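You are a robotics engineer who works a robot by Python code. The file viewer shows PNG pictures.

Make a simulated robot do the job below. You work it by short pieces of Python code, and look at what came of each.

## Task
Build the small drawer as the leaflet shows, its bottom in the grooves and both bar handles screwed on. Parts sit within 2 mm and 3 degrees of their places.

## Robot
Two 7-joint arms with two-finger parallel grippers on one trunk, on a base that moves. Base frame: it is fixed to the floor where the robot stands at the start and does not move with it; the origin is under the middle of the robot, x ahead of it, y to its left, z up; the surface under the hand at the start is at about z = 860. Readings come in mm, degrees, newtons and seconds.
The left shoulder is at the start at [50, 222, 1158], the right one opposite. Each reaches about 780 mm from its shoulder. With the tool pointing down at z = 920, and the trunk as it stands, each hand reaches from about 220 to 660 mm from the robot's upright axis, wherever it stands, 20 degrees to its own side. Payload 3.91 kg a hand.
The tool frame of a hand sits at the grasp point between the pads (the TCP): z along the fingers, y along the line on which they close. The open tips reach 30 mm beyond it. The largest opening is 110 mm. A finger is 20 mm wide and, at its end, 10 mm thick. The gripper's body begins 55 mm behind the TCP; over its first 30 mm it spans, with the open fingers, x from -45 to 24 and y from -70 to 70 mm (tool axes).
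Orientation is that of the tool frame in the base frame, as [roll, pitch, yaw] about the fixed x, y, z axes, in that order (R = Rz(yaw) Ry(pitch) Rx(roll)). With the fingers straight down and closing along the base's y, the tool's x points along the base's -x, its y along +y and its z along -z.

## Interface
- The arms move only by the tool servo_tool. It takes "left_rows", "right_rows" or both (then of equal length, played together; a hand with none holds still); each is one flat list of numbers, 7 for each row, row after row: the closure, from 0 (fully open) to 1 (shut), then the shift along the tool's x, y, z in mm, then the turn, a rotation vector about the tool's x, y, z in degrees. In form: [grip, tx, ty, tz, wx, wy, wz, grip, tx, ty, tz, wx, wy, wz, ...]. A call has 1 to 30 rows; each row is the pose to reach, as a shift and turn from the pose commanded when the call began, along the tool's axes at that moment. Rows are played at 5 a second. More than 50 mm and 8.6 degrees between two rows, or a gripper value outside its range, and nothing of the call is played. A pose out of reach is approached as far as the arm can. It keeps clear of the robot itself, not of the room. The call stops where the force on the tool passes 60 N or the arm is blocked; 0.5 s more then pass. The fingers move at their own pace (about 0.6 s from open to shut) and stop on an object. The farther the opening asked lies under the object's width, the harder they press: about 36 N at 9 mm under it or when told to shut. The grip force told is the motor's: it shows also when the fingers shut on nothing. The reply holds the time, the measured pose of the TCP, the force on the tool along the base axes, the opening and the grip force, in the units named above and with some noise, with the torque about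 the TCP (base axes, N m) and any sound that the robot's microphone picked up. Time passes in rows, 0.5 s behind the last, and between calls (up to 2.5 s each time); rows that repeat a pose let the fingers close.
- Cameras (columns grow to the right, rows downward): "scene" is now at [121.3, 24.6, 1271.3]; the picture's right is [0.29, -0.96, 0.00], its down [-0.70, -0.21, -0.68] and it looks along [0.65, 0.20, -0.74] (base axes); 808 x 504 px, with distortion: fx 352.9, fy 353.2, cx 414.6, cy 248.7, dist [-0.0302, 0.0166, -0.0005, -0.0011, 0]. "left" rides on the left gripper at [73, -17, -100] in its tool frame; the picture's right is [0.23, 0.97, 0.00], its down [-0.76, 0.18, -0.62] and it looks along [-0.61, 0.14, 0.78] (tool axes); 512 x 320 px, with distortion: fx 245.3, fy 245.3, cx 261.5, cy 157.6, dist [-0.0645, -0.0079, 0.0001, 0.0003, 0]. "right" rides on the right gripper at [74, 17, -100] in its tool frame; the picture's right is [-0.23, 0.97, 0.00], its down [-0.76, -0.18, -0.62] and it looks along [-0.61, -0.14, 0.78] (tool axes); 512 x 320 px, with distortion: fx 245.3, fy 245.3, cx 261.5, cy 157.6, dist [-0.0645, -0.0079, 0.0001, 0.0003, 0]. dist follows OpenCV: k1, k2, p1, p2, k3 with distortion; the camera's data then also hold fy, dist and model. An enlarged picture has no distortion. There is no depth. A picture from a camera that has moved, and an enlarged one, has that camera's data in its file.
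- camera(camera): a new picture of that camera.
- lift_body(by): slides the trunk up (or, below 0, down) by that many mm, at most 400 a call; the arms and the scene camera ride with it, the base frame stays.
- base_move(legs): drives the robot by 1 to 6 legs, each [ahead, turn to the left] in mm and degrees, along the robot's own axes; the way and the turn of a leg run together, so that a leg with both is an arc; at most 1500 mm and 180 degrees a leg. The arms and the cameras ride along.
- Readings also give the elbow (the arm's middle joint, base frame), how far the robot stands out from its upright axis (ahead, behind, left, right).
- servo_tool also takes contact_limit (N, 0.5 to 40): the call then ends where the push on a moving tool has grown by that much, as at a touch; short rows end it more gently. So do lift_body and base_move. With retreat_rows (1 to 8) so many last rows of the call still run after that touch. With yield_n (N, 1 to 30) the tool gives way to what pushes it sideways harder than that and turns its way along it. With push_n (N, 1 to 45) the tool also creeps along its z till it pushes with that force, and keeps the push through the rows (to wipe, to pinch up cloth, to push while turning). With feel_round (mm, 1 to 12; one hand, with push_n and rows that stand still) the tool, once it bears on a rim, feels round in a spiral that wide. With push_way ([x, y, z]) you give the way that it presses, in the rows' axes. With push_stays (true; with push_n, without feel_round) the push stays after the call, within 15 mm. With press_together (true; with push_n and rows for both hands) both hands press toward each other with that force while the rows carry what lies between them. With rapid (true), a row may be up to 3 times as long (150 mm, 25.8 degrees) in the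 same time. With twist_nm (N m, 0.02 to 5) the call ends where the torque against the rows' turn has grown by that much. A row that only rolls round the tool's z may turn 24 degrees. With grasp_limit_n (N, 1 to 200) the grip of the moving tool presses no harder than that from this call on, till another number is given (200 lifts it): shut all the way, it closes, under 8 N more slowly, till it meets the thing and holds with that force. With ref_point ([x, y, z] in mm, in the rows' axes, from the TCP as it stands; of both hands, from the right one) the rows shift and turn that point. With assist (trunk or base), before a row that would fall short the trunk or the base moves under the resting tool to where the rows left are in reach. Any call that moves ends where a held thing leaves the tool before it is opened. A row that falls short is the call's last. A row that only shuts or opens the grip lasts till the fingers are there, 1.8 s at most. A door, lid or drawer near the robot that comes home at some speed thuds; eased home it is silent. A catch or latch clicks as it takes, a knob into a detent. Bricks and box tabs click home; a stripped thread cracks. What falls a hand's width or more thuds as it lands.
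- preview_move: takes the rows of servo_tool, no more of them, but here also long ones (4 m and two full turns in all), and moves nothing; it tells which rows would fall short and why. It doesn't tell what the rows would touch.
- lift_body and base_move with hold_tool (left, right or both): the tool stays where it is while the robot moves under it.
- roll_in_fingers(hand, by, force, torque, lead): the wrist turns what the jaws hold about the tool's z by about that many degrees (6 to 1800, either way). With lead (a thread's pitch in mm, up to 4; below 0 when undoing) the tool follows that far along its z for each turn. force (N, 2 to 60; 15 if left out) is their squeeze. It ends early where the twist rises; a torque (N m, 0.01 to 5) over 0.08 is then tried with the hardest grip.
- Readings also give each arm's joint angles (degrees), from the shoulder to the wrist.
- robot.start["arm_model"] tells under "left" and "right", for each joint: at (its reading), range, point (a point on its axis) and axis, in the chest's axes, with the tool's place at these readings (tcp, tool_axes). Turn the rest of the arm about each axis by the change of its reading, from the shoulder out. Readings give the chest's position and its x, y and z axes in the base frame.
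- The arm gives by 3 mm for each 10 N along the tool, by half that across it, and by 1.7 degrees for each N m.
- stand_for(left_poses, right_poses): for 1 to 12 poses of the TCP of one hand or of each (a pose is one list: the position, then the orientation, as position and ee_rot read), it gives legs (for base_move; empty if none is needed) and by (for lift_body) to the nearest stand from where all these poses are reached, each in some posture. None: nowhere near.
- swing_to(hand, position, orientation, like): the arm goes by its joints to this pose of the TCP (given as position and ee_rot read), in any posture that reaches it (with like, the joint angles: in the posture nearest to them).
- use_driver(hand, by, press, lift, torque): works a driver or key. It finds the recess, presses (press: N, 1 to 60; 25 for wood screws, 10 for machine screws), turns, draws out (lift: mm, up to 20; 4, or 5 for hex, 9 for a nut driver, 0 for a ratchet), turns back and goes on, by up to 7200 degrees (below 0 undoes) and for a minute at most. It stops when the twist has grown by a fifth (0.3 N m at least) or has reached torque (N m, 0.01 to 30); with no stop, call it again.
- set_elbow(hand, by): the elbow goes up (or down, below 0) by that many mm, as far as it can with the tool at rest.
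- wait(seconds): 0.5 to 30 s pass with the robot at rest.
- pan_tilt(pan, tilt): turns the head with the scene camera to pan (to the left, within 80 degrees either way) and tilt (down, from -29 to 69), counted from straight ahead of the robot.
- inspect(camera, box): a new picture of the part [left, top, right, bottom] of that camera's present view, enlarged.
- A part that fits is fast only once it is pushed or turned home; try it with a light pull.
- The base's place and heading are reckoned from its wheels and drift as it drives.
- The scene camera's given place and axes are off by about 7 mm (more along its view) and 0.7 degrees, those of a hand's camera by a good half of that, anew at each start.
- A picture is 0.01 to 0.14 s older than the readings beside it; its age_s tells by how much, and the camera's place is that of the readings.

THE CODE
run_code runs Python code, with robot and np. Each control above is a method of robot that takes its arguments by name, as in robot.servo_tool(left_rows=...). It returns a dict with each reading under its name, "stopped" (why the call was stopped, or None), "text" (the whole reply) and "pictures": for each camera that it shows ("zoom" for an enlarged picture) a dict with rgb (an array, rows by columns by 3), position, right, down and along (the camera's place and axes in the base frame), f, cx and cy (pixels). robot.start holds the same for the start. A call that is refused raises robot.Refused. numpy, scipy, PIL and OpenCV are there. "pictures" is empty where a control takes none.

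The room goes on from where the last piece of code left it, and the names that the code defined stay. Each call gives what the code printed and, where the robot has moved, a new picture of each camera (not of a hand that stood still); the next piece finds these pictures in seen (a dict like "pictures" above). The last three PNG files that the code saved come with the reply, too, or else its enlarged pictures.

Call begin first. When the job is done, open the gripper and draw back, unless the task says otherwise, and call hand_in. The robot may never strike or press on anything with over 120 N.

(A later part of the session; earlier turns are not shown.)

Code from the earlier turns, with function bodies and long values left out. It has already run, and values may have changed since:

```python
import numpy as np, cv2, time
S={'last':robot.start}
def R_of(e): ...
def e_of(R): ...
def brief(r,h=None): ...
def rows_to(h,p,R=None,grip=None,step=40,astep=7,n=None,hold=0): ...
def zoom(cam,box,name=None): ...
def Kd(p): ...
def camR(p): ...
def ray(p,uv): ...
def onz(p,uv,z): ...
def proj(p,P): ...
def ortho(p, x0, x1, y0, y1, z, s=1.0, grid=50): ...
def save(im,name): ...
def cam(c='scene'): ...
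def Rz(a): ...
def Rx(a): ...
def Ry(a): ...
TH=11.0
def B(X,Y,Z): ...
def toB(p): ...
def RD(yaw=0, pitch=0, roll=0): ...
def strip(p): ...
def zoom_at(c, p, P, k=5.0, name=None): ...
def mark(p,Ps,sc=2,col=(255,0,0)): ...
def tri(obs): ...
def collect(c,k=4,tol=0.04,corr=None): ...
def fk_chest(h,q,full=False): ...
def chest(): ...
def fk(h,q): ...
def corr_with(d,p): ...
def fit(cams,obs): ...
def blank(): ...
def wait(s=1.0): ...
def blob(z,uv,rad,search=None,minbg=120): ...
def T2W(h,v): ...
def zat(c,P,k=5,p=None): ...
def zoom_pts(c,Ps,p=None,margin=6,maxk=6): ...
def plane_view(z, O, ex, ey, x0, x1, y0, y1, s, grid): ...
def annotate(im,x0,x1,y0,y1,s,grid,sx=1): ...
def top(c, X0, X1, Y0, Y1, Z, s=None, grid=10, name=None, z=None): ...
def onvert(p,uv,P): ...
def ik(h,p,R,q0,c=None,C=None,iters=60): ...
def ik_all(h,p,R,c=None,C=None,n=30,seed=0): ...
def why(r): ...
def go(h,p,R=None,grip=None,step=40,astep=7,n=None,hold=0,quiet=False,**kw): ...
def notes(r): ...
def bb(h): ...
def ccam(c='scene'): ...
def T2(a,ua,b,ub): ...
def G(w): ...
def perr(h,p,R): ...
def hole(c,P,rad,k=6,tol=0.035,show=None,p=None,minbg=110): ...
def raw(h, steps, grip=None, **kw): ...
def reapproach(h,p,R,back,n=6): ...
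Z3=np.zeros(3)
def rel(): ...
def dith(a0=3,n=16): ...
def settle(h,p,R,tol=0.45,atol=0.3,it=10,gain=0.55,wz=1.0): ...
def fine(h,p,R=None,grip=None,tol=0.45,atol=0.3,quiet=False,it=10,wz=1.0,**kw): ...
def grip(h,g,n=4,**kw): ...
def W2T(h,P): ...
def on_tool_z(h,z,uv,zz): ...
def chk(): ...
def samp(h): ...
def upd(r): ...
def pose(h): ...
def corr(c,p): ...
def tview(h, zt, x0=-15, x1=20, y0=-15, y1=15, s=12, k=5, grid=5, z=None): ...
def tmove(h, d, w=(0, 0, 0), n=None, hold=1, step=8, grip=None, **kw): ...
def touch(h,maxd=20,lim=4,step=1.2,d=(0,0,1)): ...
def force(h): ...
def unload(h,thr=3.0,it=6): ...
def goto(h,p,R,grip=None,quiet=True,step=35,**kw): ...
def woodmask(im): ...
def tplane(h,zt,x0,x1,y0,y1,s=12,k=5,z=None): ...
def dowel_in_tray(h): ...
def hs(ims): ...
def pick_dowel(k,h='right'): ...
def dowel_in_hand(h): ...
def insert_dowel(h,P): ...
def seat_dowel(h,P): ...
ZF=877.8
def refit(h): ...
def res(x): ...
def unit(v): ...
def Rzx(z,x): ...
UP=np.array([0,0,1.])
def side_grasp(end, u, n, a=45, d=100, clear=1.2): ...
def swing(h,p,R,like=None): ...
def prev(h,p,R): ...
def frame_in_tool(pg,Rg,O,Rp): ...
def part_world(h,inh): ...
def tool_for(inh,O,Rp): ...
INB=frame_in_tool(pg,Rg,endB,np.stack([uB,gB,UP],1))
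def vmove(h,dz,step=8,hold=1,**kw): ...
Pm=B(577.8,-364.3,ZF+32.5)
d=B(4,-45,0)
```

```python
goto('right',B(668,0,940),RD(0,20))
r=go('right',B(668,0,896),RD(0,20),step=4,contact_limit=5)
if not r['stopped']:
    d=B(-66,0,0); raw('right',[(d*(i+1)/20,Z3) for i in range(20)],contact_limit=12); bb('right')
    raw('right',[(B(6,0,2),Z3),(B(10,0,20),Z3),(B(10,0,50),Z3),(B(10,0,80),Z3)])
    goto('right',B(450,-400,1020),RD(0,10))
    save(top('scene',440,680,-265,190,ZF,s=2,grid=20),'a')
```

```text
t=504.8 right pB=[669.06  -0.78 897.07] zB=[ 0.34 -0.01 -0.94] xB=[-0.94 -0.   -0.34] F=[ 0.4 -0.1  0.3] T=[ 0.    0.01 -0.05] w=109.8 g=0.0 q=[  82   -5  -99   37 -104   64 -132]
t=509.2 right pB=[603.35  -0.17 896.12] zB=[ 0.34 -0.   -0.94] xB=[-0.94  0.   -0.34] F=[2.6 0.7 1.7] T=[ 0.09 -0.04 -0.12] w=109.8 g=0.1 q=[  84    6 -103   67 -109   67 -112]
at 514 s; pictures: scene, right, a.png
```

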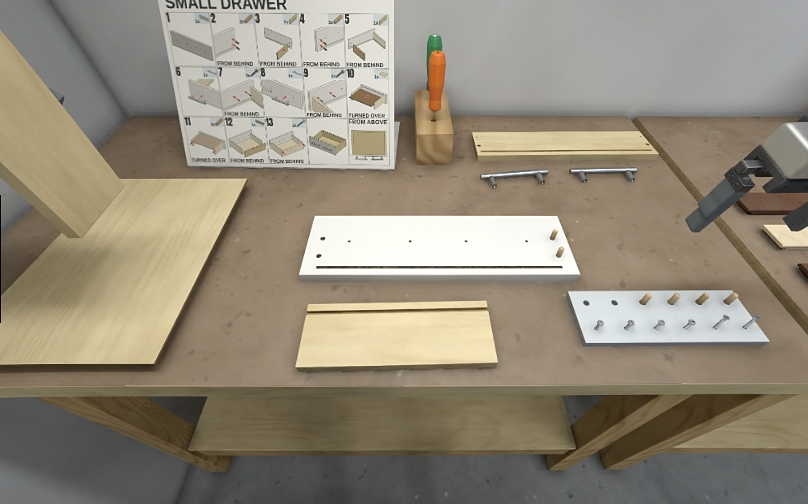

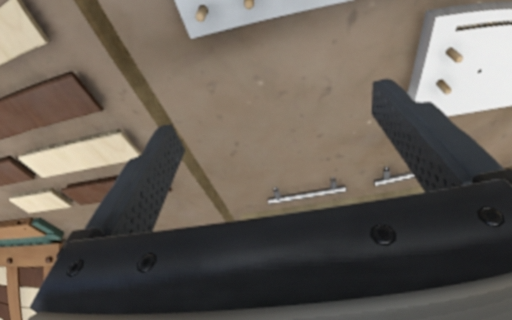

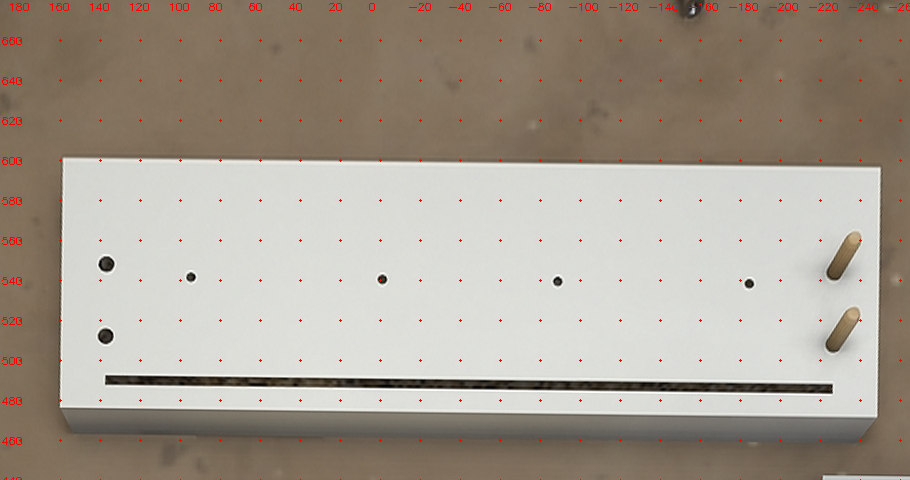

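```python
FU=np.array([(-182,6),(-182,-30),(-140,0),(-44,0),(44,0),(140,0),(182,6),(182,-30)],float) # (to the right, toward top edge) from handle line centre
def front_from_scene(idx,guess):
    p=ccam('scene'); Q=[hole('scene',g,4 if i in(0,1,6,7) else 2.3,p=p,tol=0.012) for i,g in zip(idx,guess)]
    A=[];b=[]
    for i,q in zip(idx,Q):
        if q is None: continue
        r_,t_=FU[i]; X,Y=toB(q)[:2]
        A+=[[1,0,t_,r_],[0,1,-r_,t_]]; b+=[X,Y]
    x=np.linalg.lstsq(np.array(A),np.array(b),rcond=None)[0]; ang=np.degrees(np.arctan2(x[3],x[2])); print('front',x[:2],'ang',ang,'scale',np.hypot(x[2],x[3]))
    return B(x[0],x[1],ZF),ang
def fpt(F,r_,t_,z=0): return F[0]+Rz(TH+F[1])@np.array([t_,-r_,z],float)
FR=front_from_scene([0,1,2,3,4,5],[B(548,137,ZF),B(512.3,137.3,ZF),B(541.5,94.5,ZF),B(540.5,-1,ZF),B(539.5,-89,ZF),B(538.3,-184.5,ZF)])
RI_B=Rz(FR[1])@np.stack([-UP,B(-1,0,0),B(0,1,0)],1)
OB=fpt(FR,182,-30+9.2); print(toB(OB))
pw,Rw=tool_for(INB,OB+[0,0,90],RI_B)
goto('left',pw,Rw)
pw,Rw=tool_for(INB,OB+[0,0,30],RI_B)
goto('left',pw,Rw,step=12,quiet=False)
prev('right',B(450,-300,960),RD(55,35))
zs=zat('scene',OB+[0,0,20],4); save(zs['rgb'],'a')
```

```text
front [539.63 -45.16] ang -0.660058427926021 scale 0.9983511557094674
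[ 516.74 -226.91  877.8 ]
t=520.7 left pB=[ 516.56 -206.25 1029.22] zB=[-0.01 -0.71 -0.7 ] xB=[ 0.01  0.7  -0.71] F=[ 1.6  0.1 -2.1] T=[ 0.04 -0.01 -0.01] w=89.9 g=35.6 q=[ 74  -6 -68  63  86 -63 -30]
right hand would fall short: row 5, 6, 7, 8, 9 (row 5: joint 7 at its end (1 is at the shoulder); short by 12.0 mm and 8.0 degrees; another posture of the arm reaches the last pose; with assist the robot looks for a place from which the rows are in reach)
at 521 s; pictures: scene, left, a.png
```

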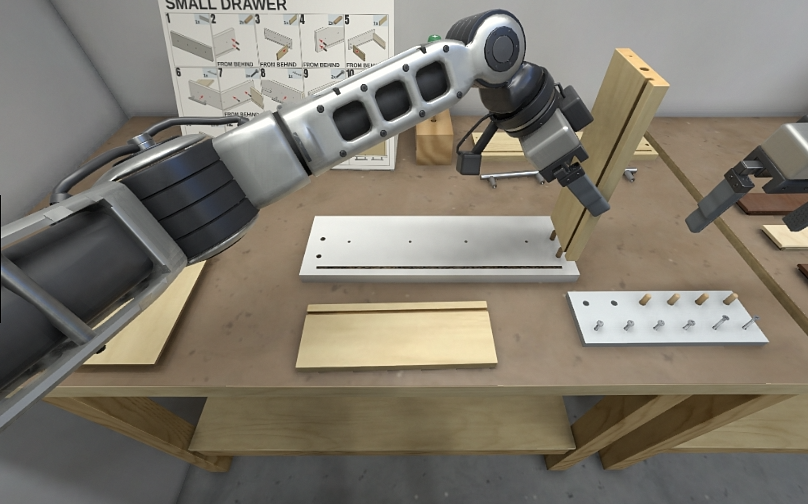

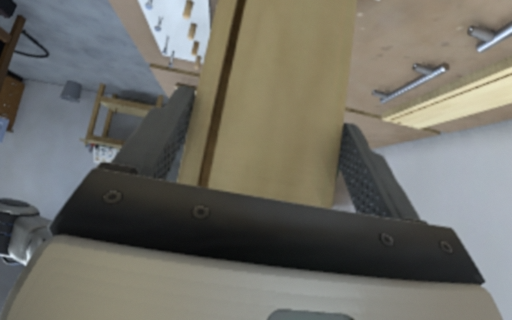

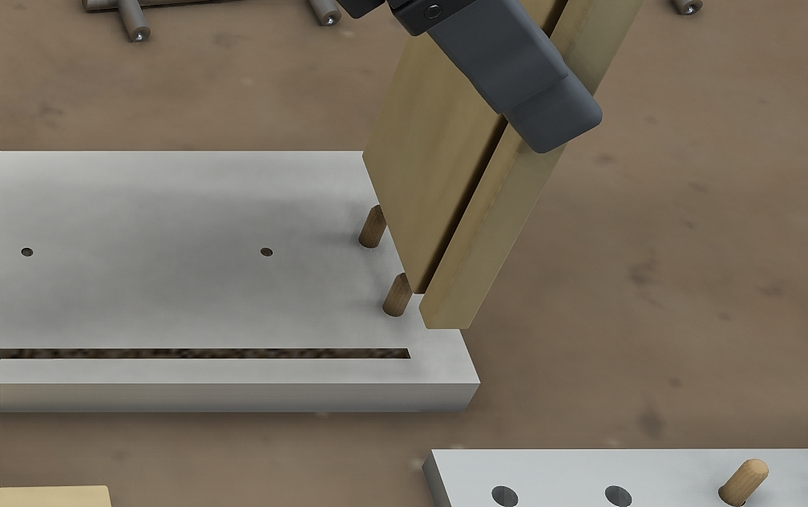

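```python
def box_pts(O,Rp,ur,gr,nr): return np.array([O+Rp@np.array([u,g,n]) for u in ur for g in gr for n in nr])
def draw_box(z,O,Rp,ur,gr,nr,im=None,sc=1,col=(255,0,0)):
    if im is None: im=np.ascontiguousarray(cv2.resize(z['rgb'],None,fx=sc,fy=sc,interpolation=cv2.INTER_CUBIC))
    uv=(proj(z,box_pts(O,Rp,ur,gr,nr))+.5)*sc-.5
    for i in range(8):
        for b in (1,2,4):
            if not i&b: cv2.line(im,tuple((uv[i]*16).astype(int).tolist()),tuple((uv[i|b]*16).astype(int).tolist()),col,1,cv2.LINE_AA,4)
    return im
def draw_pts(z,Ps,im,sc=1,col=(0,0,255)):
    for u in np.atleast_2d(proj(z,Ps)): cv2.drawMarker(im,(int(round((u[0]+.5)*sc-.5)),int(round((u[1]+.5)*sc-.5))),col,cv2.MARKER_CROSS,9,1)
    return im
goto('right',B(390,-400,1020),RD(0,20))
goto('right',B(395,-250,965),RD(0,25),quiet=False)
O_,R_=part_world('left',INB)
DW=[fpt(FR,182,t,z) for t in(6,-30) for z in(0,18)]
zs=zat('scene',OB+[0,0,20],6); save(draw_pts(zs,DW,draw_box(zs,O_,R_,(0,-242),(-45,45),(-7.5,7.5))),'a')
zr=zat('right',OB+[0,0,20],3.5); save(draw_pts(zr,DW,draw_box(zr,O_,R_,(0,-242),(-45,45),(-7.5,7.5),sc=1.6),1.6),'b')
```

```text
t=523.9 right pB=[ 394.4  -251.11  965.04] zB=[ 0.42  0.   -0.91] xB=[-0.91 -0.   -0.42] F=[ 0.3 -0.2 -0.6] T=[ 0.02 -0.   -0.02] w=109.8 g=0.1 q=[  89   76 -102  142 -124   74 -108]
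at 524 s; pictures: scene, right, a.png, b.png
```

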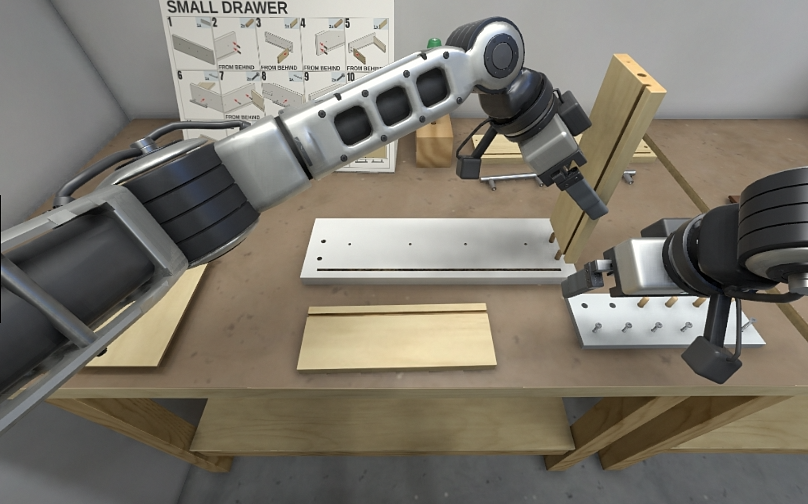

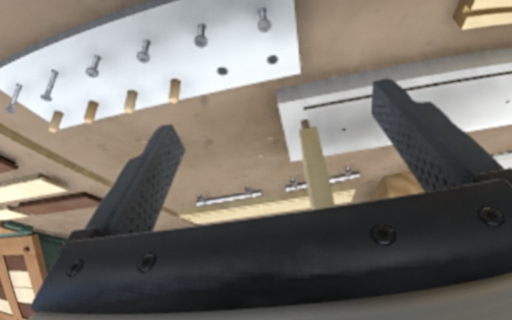

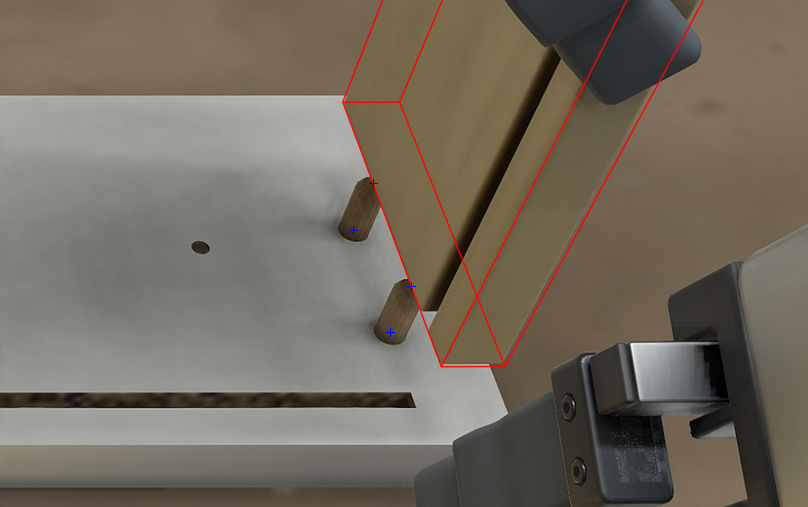

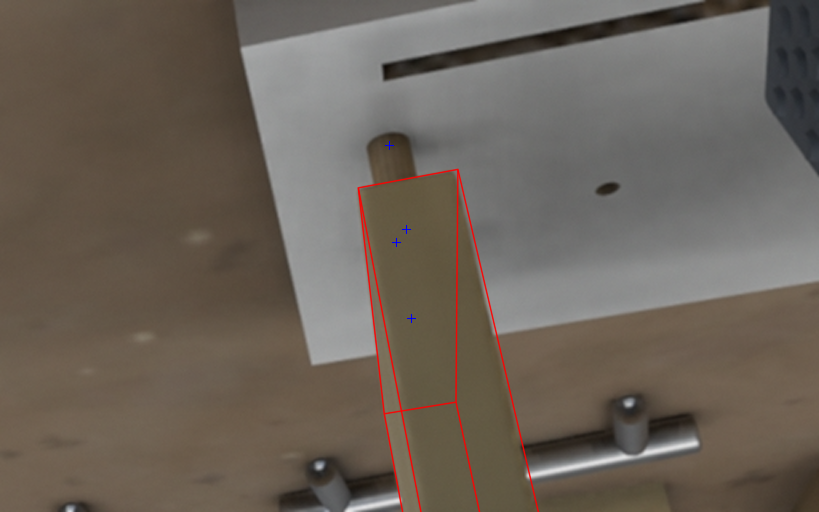

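```python
def endz(): return part_world('left',INB)[0][2]-ZF
print(toB(part_world('left',INB)[0]),toB(OB))
vmove('left',-8,step=2); print(toB(part_world('left',INB)[0]))
r=vmove('left',-20,step=0.8,hold=0,contact_limit=7); bb('left'); print('gap',endz())
O_,R_=part_world('left',INB)
zs=zat('scene',OB+[0,0,20],6); save(draw_pts(zs,DW,draw_box(zs,O_,R_,(0,-242),(-45,45),(-7.5,7.5))),'a')
```

```text
[ 517.1  -227.75  907.54] [ 516.74 -226.91  877.8 ]
[ 516.53 -227.36  899.08]
   ! stopped in row 14 (left hand): the force on the tool changed by as much as was asked; the commanded pose now lies on the row's line, as far along as the tool got
t=528.3 left pB=[ 515.43 -206.45 1014.19] zB=[-0.01 -0.71 -0.71] xB=[ 0.01  0.71 -0.71] F=[ 0.8 -0.4  0.4] T=[-0.    0.04  0.  ] w=89.9 g=35.8 q=[ 72  -6 -68  63  85 -62 -32]
gap 14.562257759407316
at 528 s; pictures: scene, left, a.png
```

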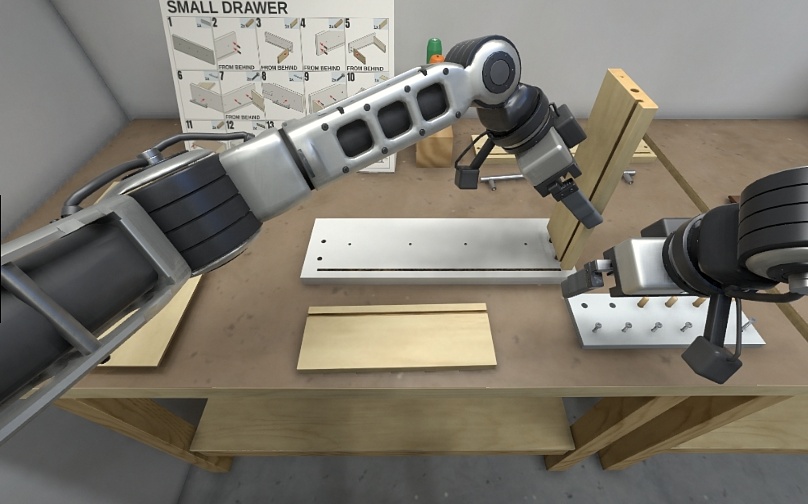

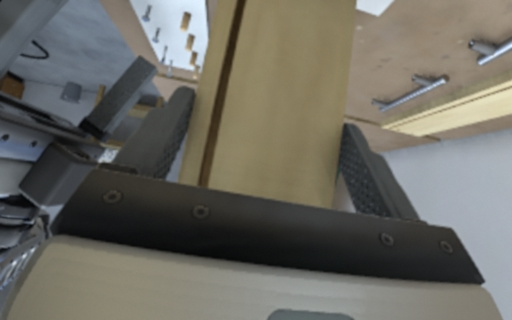

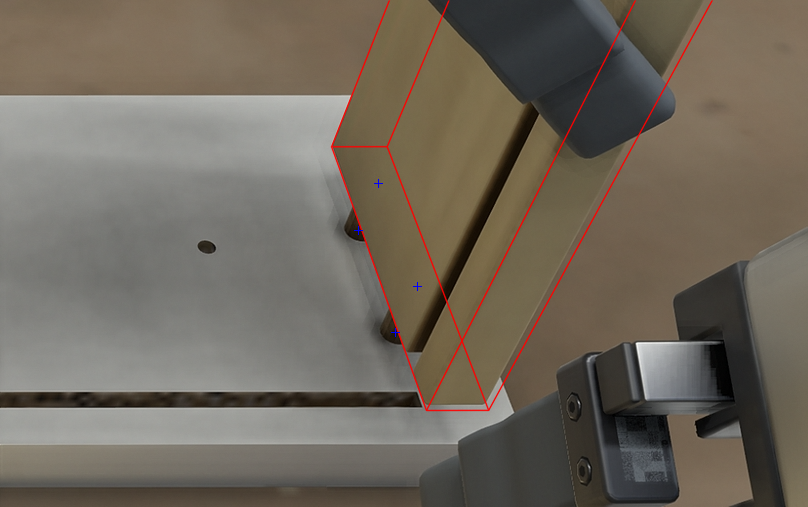

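```python
def push(h,N,way,n=10,**kw):
    w=pose(h)[1].T@unit(way)
    return raw(h,[(Z3,Z3)]*n,push_n=N,push_way=[float(x) for x in w],**kw)
push('left',25,-UP); bb('left'); print('gap',endz())
O_,R_=part_world('left',INB)
zs=zat('scene',OB+[0,0,20],6); save(draw_pts(zs,DW,draw_box(zs,O_,R_,(0,-242),(-45,45),(-7.5,7.5))),'a')
zr=zat('right',OB+B(-40,0,5),4); save(zr['rgb'],'b')
```

```text
t=530.5 left pB=[ 514.54 -205.33 1009.55] zB=[-0.01 -0.73 -0.69] xB=[ 0.01  0.69 -0.73] F=[-1.1  2.8 21.9] T=[-0.25  0.21  0.  ] w=89.9 g=36.2 q=[ 71  -6 -68  63  85 -60 -33]
gap 10.48402955378026
at 531 s; pictures: scene, left, a.png, b.png
```

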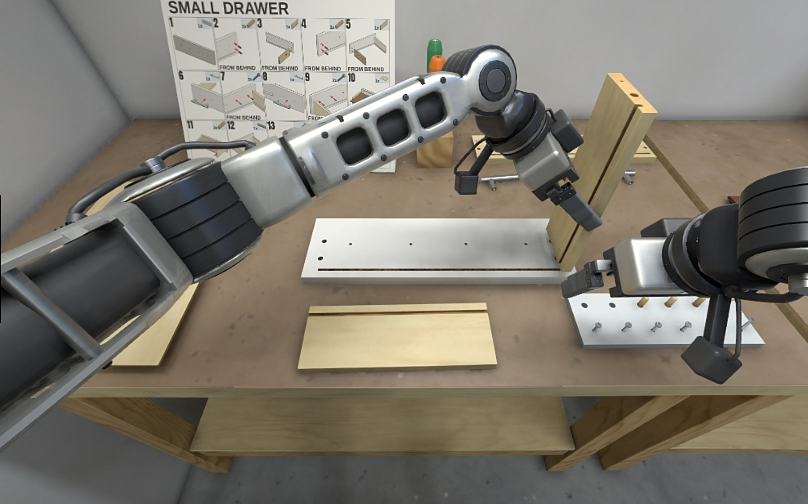

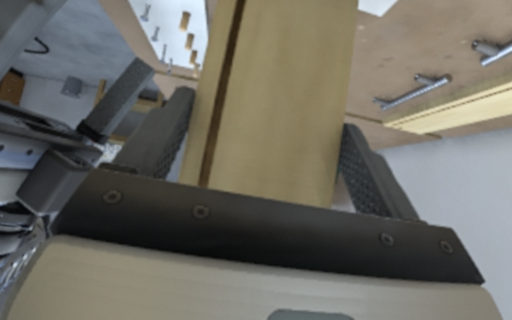

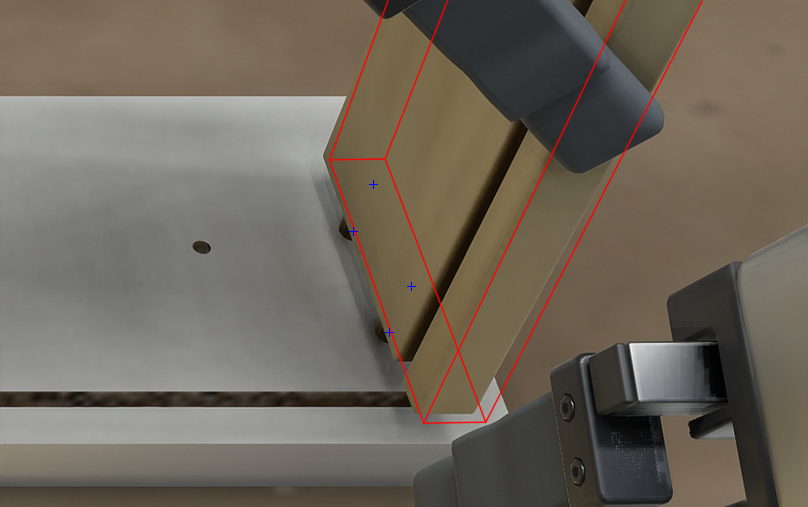

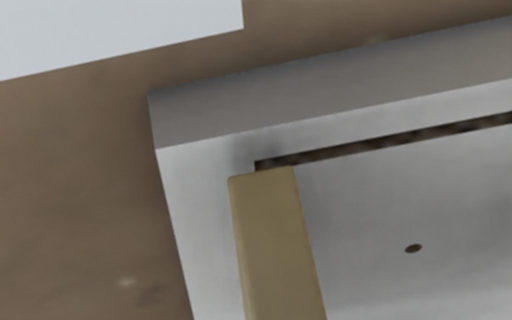

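```python
unload('left'); bb('left'); grip('left',G(104))
goto('right',B(390,-400,1040),RD(0,10),grip=1)
Pt=fpt(FR,182,-12,0); Pt[2]=1185
prev('right',B(470,-400,1190),RD(0,0))
goto('right',B(470,-400,1190),RD(0,0),quiet=False)
prev('right',Pt,RD(0,0))
goto('right',Pt,RD(0,0),quiet=False)
save(top('right',465,590,-260,-190,1130,s=4,grid=10),'a')
```

```text
t=533.2 left pB=[ 514.97 -206.04 1009.88] zB=[-0.01 -0.72 -0.7 ] xB=[ 0.01  0.7  -0.72] F=[ 0.5 -1.7  2.4] T=[-0.42 -0.05  0.07] w=89.9 g=36.1 q=[ 71  -6 -68  63  85 -61 -32]
every row is in reach
t=539.9 right pB=[ 469.35 -400.16 1189.69] zB=[-0. -0. -1.] xB=[-1.  0.  0.] F=[-0.1 -0.3 -0.3] T=[-0.    0.03 -0.04] w=0.0 g=24.0 q=[ 117   64  -90   84  -80  116 -158]
every row is in reach
t=542.5 right pB=[ 527.22 -227.57 1184.76] zB=[-0.  0. -1.] xB=[-1.  0.  0.] F=[0.1 0.8 0. ] T=[-0.01 -0.02 -0.01] w=0.0 g=24.6 q=[ 116   40  -94   80  -72  106 -138]
at 542 s; pictures: scene, right, left, a.png
```

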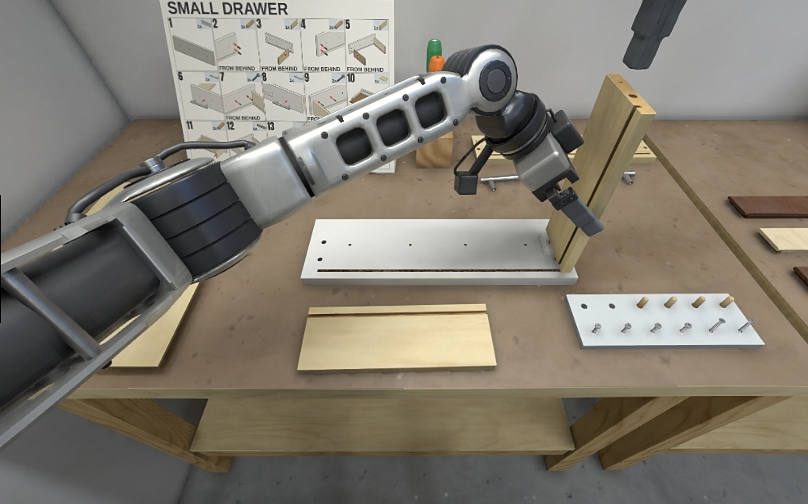

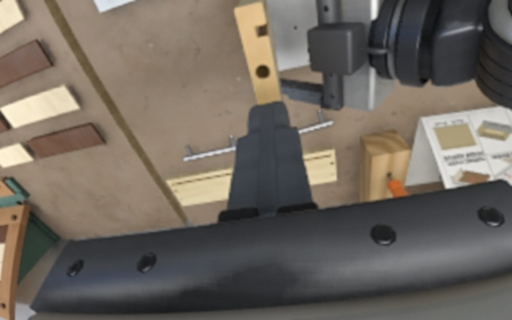

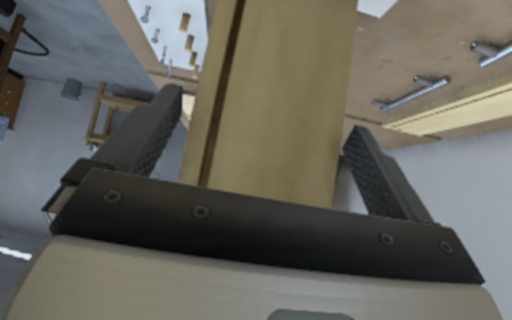

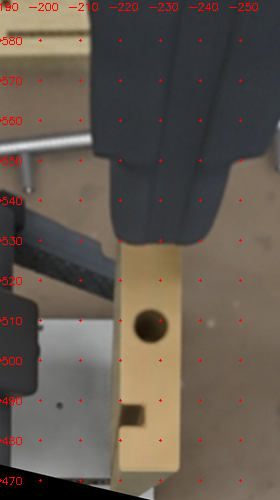

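```python
touch('right',maxd=29); z0=pose('right')[0][2]-30; print('top',z0)
for i in range(3):
    r=raw('right',[(Z3,Z3)]*10,push_n=44); bb('right'); print('top',pose('right')[0][2]-30)
```

```text
! stopped in row 24 (right hand): the force on the tool changed by as much as was asked; the commanded pose now lies on the row's line, as far along as the tool got
top 1133.272992880681
t=550.0 right pB=[ 524.6  -227.15 1159.84] zB=[ 0.01  0.01 -1.  ] xB=[-1.    0.   -0.01] F=[ 2.2 -4.1 43. ] T=[-0.17  0.31  0.05] w=0.0 g=24.6 q=[ 113   42  -94   84  -74  103 -137]
top 1129.8374330038673
t=552.2 right pB=[ 524.52 -227.15 1159.81] zB=[ 0.01  0.   -1.  ] xB=[-1.   -0.   -0.01] F=[ 2.3 -3.3 44.2] T=[-0.21  0.23  0.02] w=0.0 g=24.1 q=[ 113   42  -94   84  -75  103 -137]
top 1129.8099824595552
t=554.5 right pB=[ 524.52 -227.15 1159.76] zB=[ 0.01  0.   -1.  ] xB=[-1.   -0.   -0.01] F=[ 2.2 -4.6 44. ] T=[-0.19  0.25  0.06] w=0.0 g=24.9 q=[ 113   42  -94   84  -75  103 -137]
top 1129.7593775790065
at 554 s; pictures: scene, right
```

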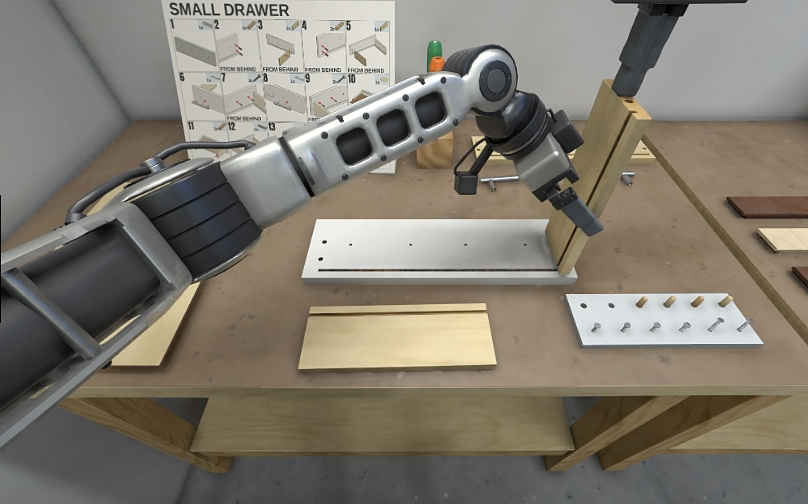

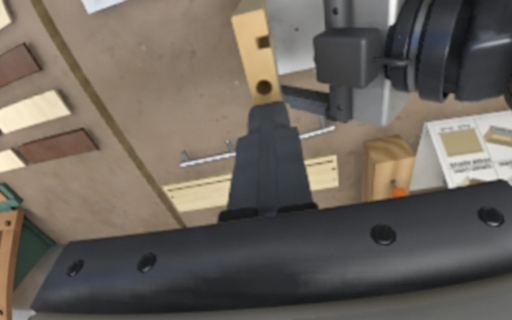

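```python
zs=zat('scene',OB+[0,0,10],6); save(draw_box(zs,OB,RI_B,(0,-242),(-45,45),(-7.5,7.5)),'a')
for i in range(4):
    F=force('right')[2]
    if F>54: break
    tmove('right',[0,0,min(2.5,(56-F)*0.3)],n=3,hold=2); print(force('right').round(1),'top',pose('right')[0][2]-30)
```

```text
[ 4.1 -4.8 48.5] top 1128.7569927941609
[ 4.7 -4.5 50.9] top 1128.9303720086732
[ 3.8 -4.3 52.5] top 1128.5872827505004
[ 4.1 -4.3 55.2] top 1127.3465702351978
at 559 s; pictures: scene, a.png
```

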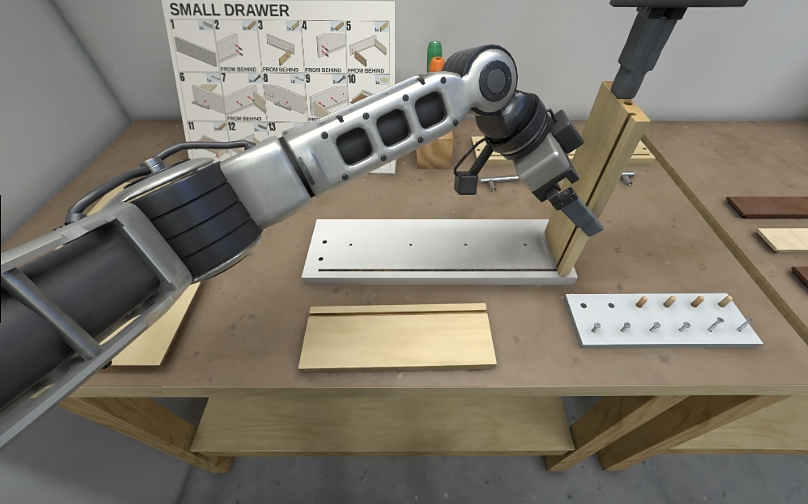

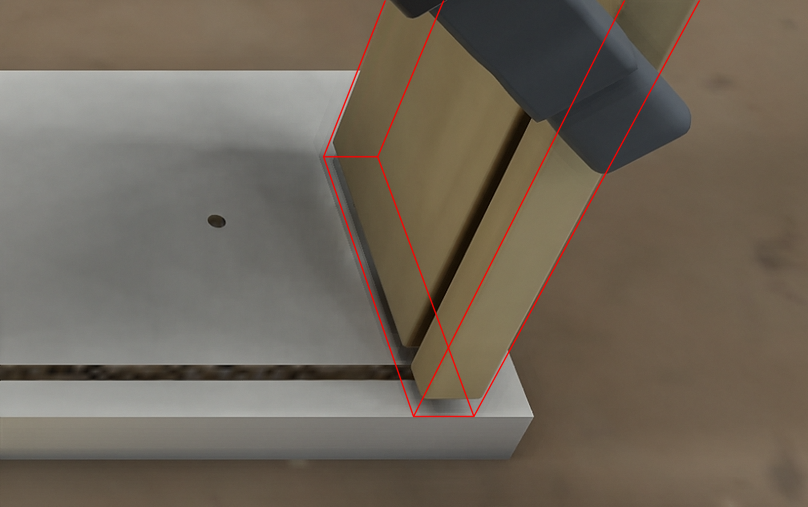

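```python
grip('left',1,n=6); bb('left')
for i in range(14):
    Fr=force('right')[2]; Fl=force('left')[2]
    if Fl<32: vmove('left',-min(4,(35-Fl)*0.3),step=1.5,hold=2)
    Fr=force('right')[2]
    if Fr<53: tmove('right',[0,0,min(2.5,(55-Fr)*0.3)],n=3,hold=2)
    print(force('right').round(1),force('left').round(1),'top',round(pose('right')[0][2]-30,1),'left z',round(pose('left')[0][2],1))
    if force('right')[2]+force('left')[2]>85: break
zs=zat('scene',OB+[0,0,10],6); save(zs['rgb'],'a')
```

```text
t=560.4 left pB=[ 514.92 -204.28 1012.68] zB=[ 0.   -0.72 -0.69] xB=[ 0.01  0.69 -0.72] F=[ 3.4 -0.6 -0.3] T=[ 0.06 -0.09 -0.07] w=90.0 g=36.0 q=[ 71  -6 -68  63  84 -60 -33]
[ 3.4 -5.1 53.8] [ 3.6 -0.1  4.5] top 1126.8 left z 1011.3
[ 1.8 -4.8 54.2] [ 4.8  1.1 10.4] top 1124.6 left z 1010.5
[ 4.  -6.4 52.7] [ 4.3  1.5 14.7] top 1124.6 left z 1008.8
[ 2.7 -5.  51.9] [ 4.5  2.7 20.4] top 1123.0 left z 1008.2
[ 5.5 -4.1 53.7] [ 5.   1.1 23. ] top 1122.5 left z 1007.1
[ 7.8 -6.2 54.2] [ 3.   4.  29.7] top 1122.5 left z 1007.1
[ 6.3 -6.  53.4] [ 3.6  4.5 31.2] top 1122.8 left z 1006.9
[ 6.5 -6.2 54.3] [ 3.9  3.4 31.4] top 1122.8 left z 1006.8
at 575 s; pictures: scene, right, left, a.png
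```

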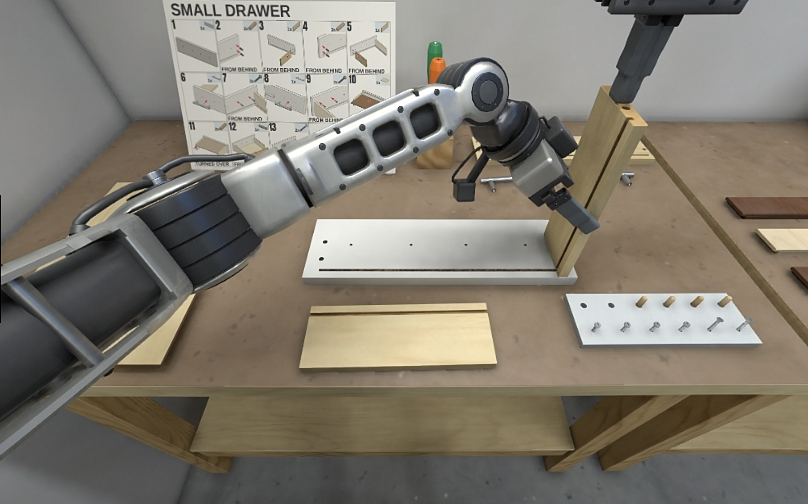

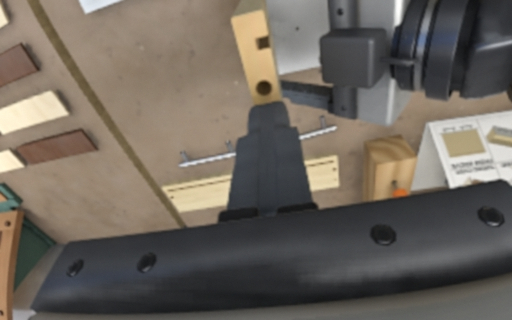

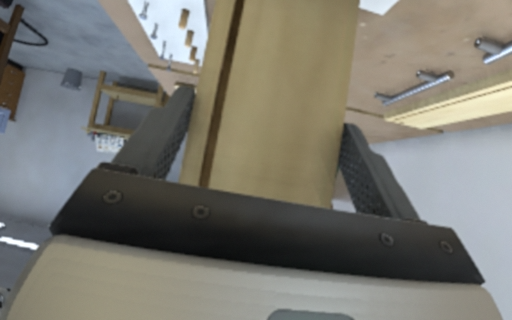

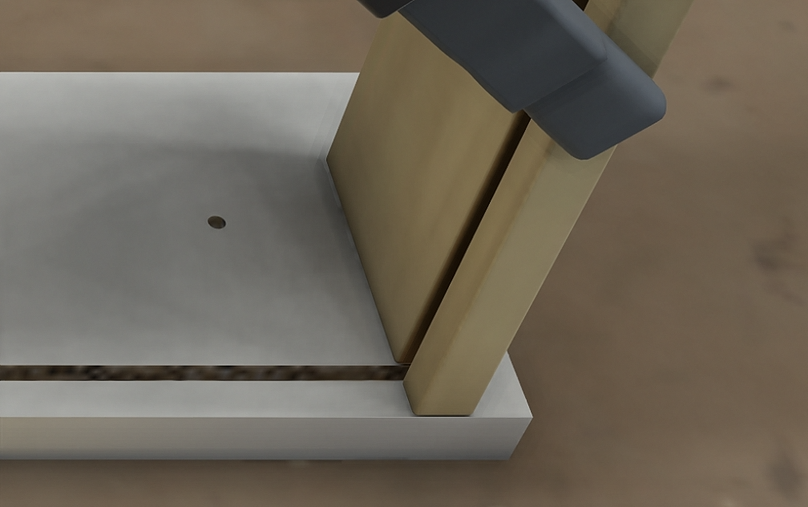

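```python
def unload(h,thr=3.0,it=8):
    for i in range(it):
        F=force(h)
        if np.linalg.norm(F)<thr: return
        raw(h,[(F*0.12,Z3),(F*0.25,Z3),(F*0.3,Z3),(F*0.3,Z3)])
unload('left'); bb('left'); grip('left',0)
unload('right'); bb('right')
vmove('right',30,step=6)
p_,R_=pose('left'); goto('left',p_+B(0,70,20),R_,step=15)
goto('left',B(430,300,1100),R_)
goto('right',B(440,-370,1190),RD(0,0))
goto('right',B(425,-335,1000),RD(0,0),grip=G(24),quiet=False)
zs=zat('scene',OB+[0,0,10],6); save(zs['rgb'],'a')
FR=front_from_scene([0,1,2,3,4,5],[fpt(FR,*FU[i]) for i in range(6)])
```

```text
t=580.6 left pB=[ 514.17 -205.16 1007.51] zB=[-0.   -0.73 -0.69] xB=[ 0.01  0.69 -0.73] F=[-1.7  0.7  1.5] T=[-0.31 -0.    0.13] w=90.0 g=35.5 q=[ 70  -6 -68  62  84 -60 -33]
t=586.3 right pB=[ 525.51 -228.24 1153.07] zB=[-0.  0. -1.] xB=[-1.  0.  0.] F=[-1.6  0.7  1.8] T=[0.04 0.02 0.  ] w=0.0 g=24.7 q=[ 112   42  -93   84  -75  103 -137]
t=599.1 right pB=[ 424.5  -336.44 1000.53] zB=[-0.  0. -1.] xB=[-1. -0.  0.] F=[ 0.8 -0.9 -0.3] T=[-0.08  0.01 -0.02] w=23.8 g=0.0 q=[  98   74  -99  114  -89   87 -141]
front [539.27 -44.91] ang -0.6706522657436997 scale 0.9981576928803833
at 599 s; pictures: scene, right, left, a.png
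```

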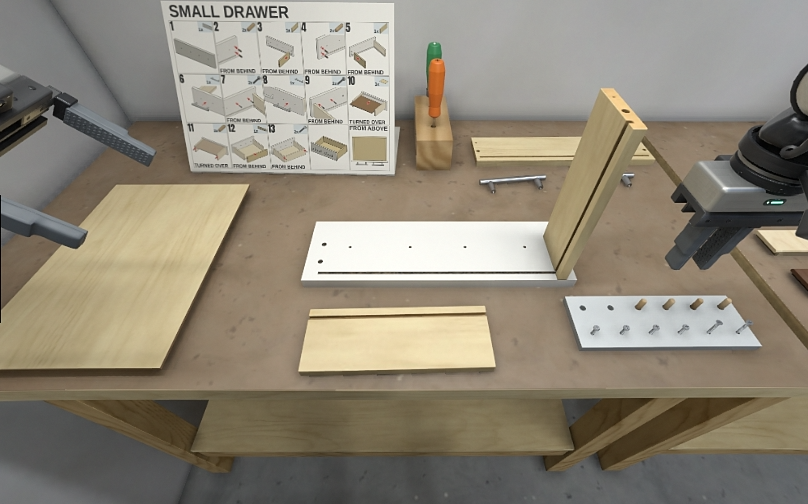

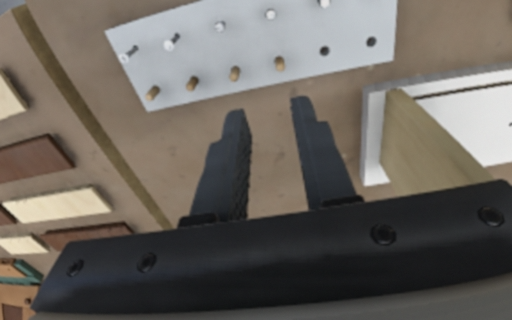

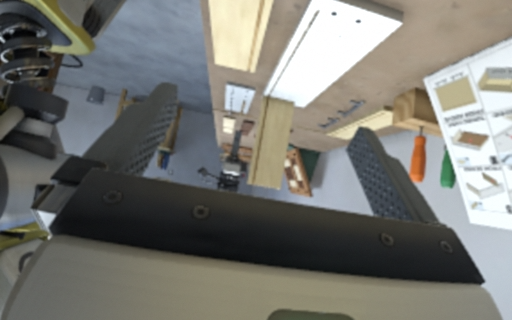

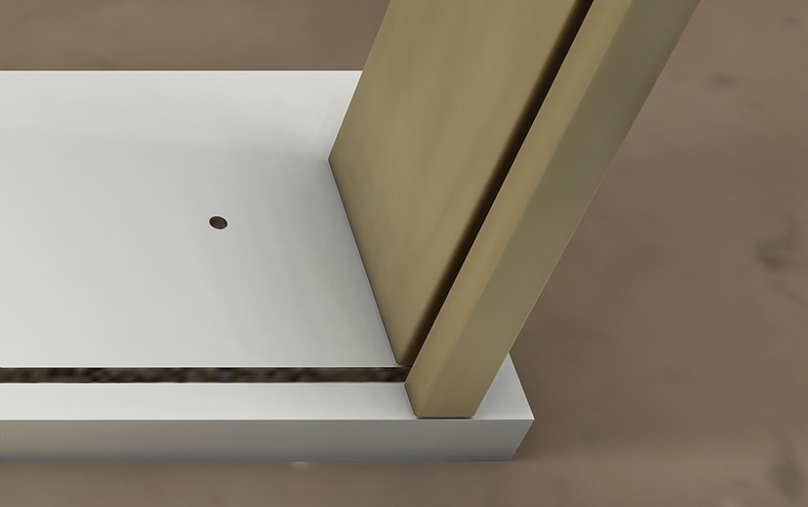

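```python
goto('right',B(380,-400,1000),RD(0,0))
r=upd(robot.base_move(legs=[[0,12]],hold_tool='right')); notes(r); print(S['st']['robot x, y, heading'],S['st']['stands out'])
FR=front_from_scene([0,1,2,3,4,5],[fpt(FR,*FU[i]) for i in range(6)])
im1=pick_dowel(2)
goto('right',B(380,-325,990),RD(0,0)); goto('right',B(380,-60,990),RD(0,0))
PH=fpt(FR,*FU[0])
goto('right',PH+[0,0,73],RD(0,0),quiet=False)
dh,im2=dowel_in_hand('right'); Hh=hole('right',PH,4,k=5); print(dh,W2T('right',Hh))
save(hs([im1,im2,tview('right',73)]),'a')
```

```text
[38.6, 7.6, 23.2] [463.0, 293.0, 571.0, 561.0]
front [539.14 -46.66] ang -0.9014692086166266 scale 0.9985057648526775
dowel at [ 1.02 -1.04]
t=608.5 right pB=[ 422.59 -326.66  908.19] zB=[ 0.  0. -1.] xB=[-1. -0. -0.] F=[-0.1 -0.5 -0.3] T=[-0.03 -0.03  0.01] w=6.1 g=36.2 q=[  86   92 -105  121 -100   73 -138]
t=617.5 right pB=[547.9  135.64 950.68] zB=[ 0. -0. -1.] xB=[-1. -0. -0.] F=[ 0.2  0.5 -0.4] T=[ 0.01 -0.02  0.02] w=6.1 g=36.1 q=[  86   -1  -92   55  -92   86 -112]
[-0.32 -0.1 ] [ 0.17 -0.11 72.88]
at 617 s; pictures: scene, right, left, a.png
```

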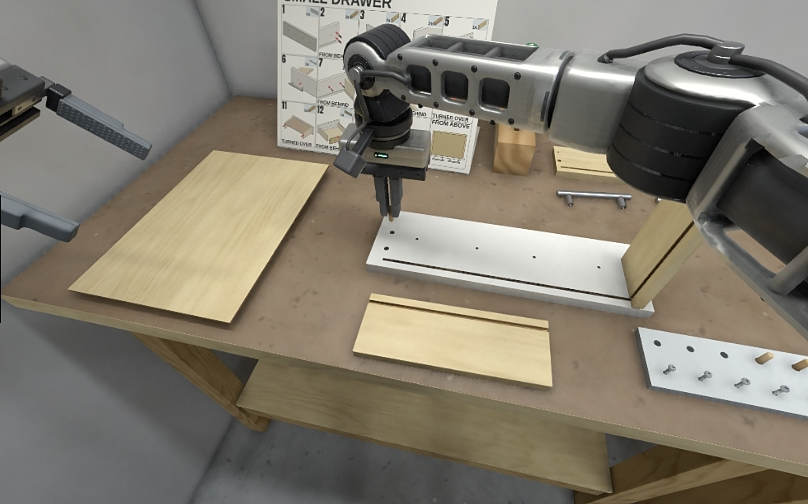

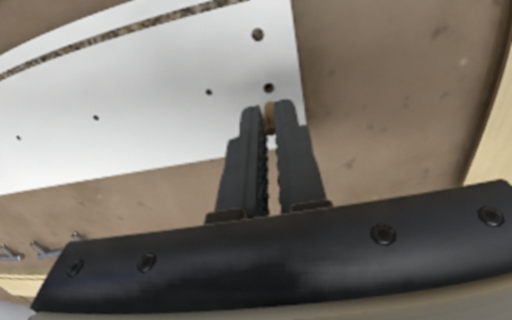

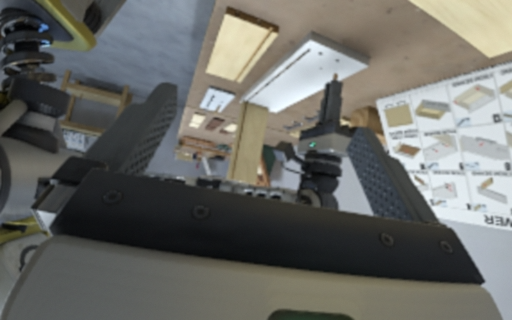

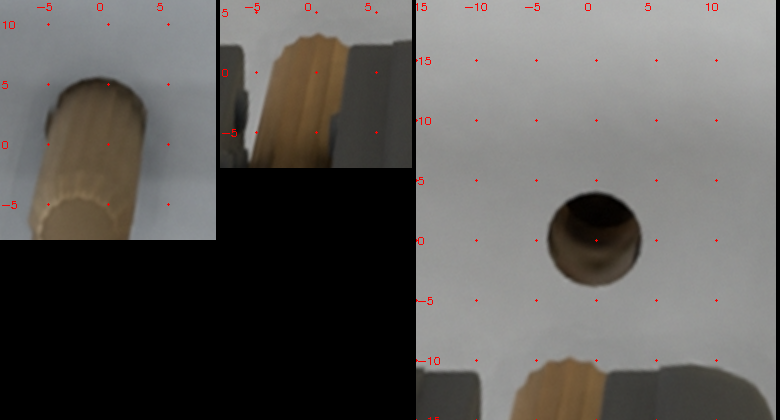

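```python
def seat_dowel(h,P):
    unload(h); grip(h,G(24))
    goto(h,P+[0,0,62],RD(0,0),step=8); grip(h,1); assert S['st'][h+'_gripper_width']<2
    touch(h,maxd=22); z0=pose(h)[0][2]
    raw(h,[(Z3,Z3)]*10,push_n=42); bb(h); unload(h)
    tmove(h,[0,0,-6],step=3); touch(h,maxd=12); z1=pose(h)[0][2]
    print('proud before',z0-30-ZF,'after',z1-30-ZF)
    goto(h,P+[0,0,85],RD(0,0),step=10)
Hh=insert_dowel('right',PH)
zz=pose('right')[0][2]-ZF; print('tcp above front',zz); assert zz<41
seat_dowel('right',Hh)
goto('right',B(380,-60,990),RD(0,0)); goto('right',B(380,-350,990),RD(0,0))
TRAYOFF=B(-1,-1.2,0)
im1=pick_dowel(3)
goto('right',B(380,-350,990),RD(0,0)); goto('right',B(380,-60,990),RD(0,0))
PH=fpt(FR,*FU[1])
goto('right',PH+[0,0,73],RD(0,0),quiet=False)
dh,im2=dowel_in_hand('right'); Hh=hole('right',PH,4,k=5); print(dh,W2T('right',Hh))
save(hs([im1,im2,tview('right',73)]),'a')
```

```text
in hand [-0.32 -0.1 ] hole [ 0.17 -0.1  72.88]
   ! stopped in row 12 (right hand): the force on the tool changed by as much as was asked; the commanded pose now lies on the row's line, as far along as the tool got
t=621.3 right pB=[548.64 134.07 925.65] zB=[ 0.01  0.   -1.  ] xB=[-1.   -0.   -0.01] F=[0.2 0.3 0.8] T=[ 0.01  0.04 -0.02] w=6.1 g=36.2 q=[  84   -1  -94   54  -94   83 -112]
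t=622.8 right pB=[546.88 135.57 917.12] zB=[ 0.01  0.01 -1.  ] xB=[-1.   -0.   -0.01] F=[-0.6 -1.5 15.5] T=[-0.03  0.1  -0.03] w=6.1 g=36.1 q=[  83   -1  -94   54  -94   82 -113]
tcp above front 39.320421271981104
   ! stopped in row 12 (right hand): the force on the tool changed by as much as was asked; the commanded pose now lies on the row's line, as far along as the tool got
t=635.2 right pB=[546.41 135.67 925.01] zB=[ 0.01  0.   -1.  ] xB=[-1.   -0.   -0.01] F=[-5.1 -5.6 40.4] T=[-0.17  0.05  0.01] w=0.0 g=26.5 q=[  83   -1  -94   53  -93   83 -113]
   ! stopped in row 8 (right hand): the force on the tool changed by as much as was asked; the commanded pose now lies on the row's line, as far along as the tool got
proud before 21.77683736471647 after 18.390511762509277
dowel at [0.6  0.29]
t=654.4 right pB=[ 423.03 -365.4   905.72] zB=[ 0. -0. -1.] xB=[-1. -0. -0.] F=[-1.1 -0.8 -0.2] T=[-0.02  0.    0.02] w=6.1 g=36.0 q=[  79   97  -98  117  -98   73 -146]
t=664.0 right pB=[511.8  135.73 950.47] zB=[-0. -0. -1.] xB=[-1. -0.  0.] F=[ 0.5 -0.1  0.5] T=[ 0.01 -0.03  0.01] w=6.1 g=35.7 q=[  84    3  -89   67  -95   89 -104]
[-0.15 -0.1 ] [-2.15  3.37 72.67]
at 664 s; pictures: scene, right, a.png
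```

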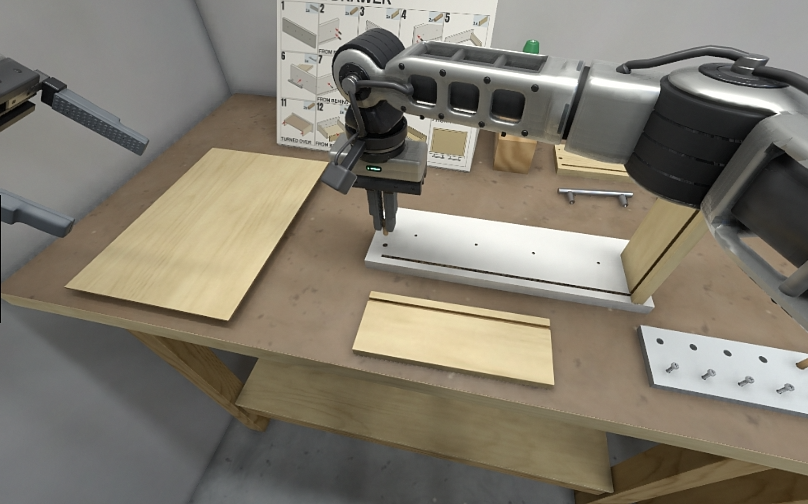

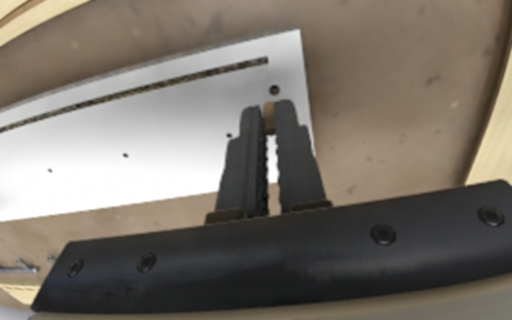

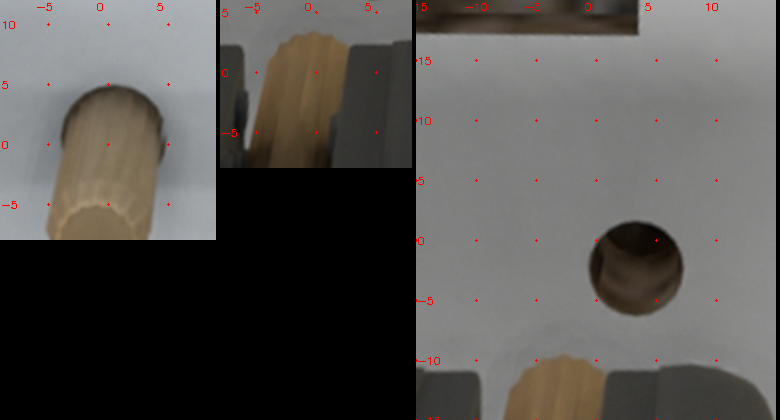

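```python
Hh=insert_dowel('right',Hh)
zz=pose('right')[0][2]-ZF; print('tcp above front',zz); assert zz<41
seat_dowel('right',Hh)
goto('right',B(400,-40,1000),RD(0,0),grip=0)
goto('right',B(370,-300,1000),RD(0,0))
FR=front_from_scene([2,3,4,5],[fpt(FR,*FU[i])+B(2,3,0) for i in range(2,6)])
save(top('scene',320,620,-130,180,875,s=2.5,grid=10),'a')
```

```text
in hand [-0.15 -0.1 ] hole [-2.14  3.38 72.67]
   ! stopped in row 16 (right hand): the force on the tool changed by as much as was asked; the commanded pose now lies on the row's line, as far along as the tool got
t=668.9 right pB=[514.89 140.15 918.63] zB=[-0. -0. -1.] xB=[-1. -0.  0.] F=[ 0.5 -0.4 -0.9] T=[ 0.02 -0.    0.02] w=6.1 g=35.9 q=[  82    1  -91   64  -97   86 -105]
t=670.4 right pB=[513.65 140.19 911.  ] zB=[ 0. -0. -1.] xB=[-1.  0. -0.] F=[ 1.5 -4.2 14.3] T=[-0.08  0.03  0.02] w=6.1 g=36.0 q=[  81    1  -91   63  -98   85 -105]
tcp above front 33.201106793078
   ! stopped in row 13 (right hand): the force on the tool changed by as much as was asked; the commanded pose now lies on the row's line, as far along as the tool got
   ! stops so far: 1, the hardest at 87 N
   ! stopped in row 7 (right hand): the force on the tool passed its limit at 87 N (the readings are from after the stop); the commanded pose is now the measured one
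t=680.7 right pB=[515.92 138.94 924.32] zB=[ 0.01  0.01 -1.  ] xB=[-1.   -0.   -0.01] F=[2.3 0.1 3.6] T=[ 0.    0.02 -0.01] w=4.7 g=17.3 q=[  82    2  -91   65  -97   86 -105]
   ! stops so far: 1, the hardest at 87 N
   ! stops so far: 1, the hardest at 87 N
   ! stops so far: 1, the hardest at 87 N
   ! stopped in row 6 (right hand): the force on the tool changed by as much as was asked; the commanded pose now lies on the row's line, as far along as the tool got
proud before 19.466733368366476 after 17.537731997447963
   ! stops so far: 1, the hardest at 87 N
   ! stops so far: 1, the hardest at 87 N
   ! stops so far: 1, the hardest at 87 N
   ! stops so far: 1, the hardest at 87 N
   ! stops so far: 1, the hardest at 87 N
front [541.33 -43.76] ang -0.07822079243624702 scale 0.997064778096857
at 691 s; hardest force stop 87 N; pictures: scene, right, a.png
```

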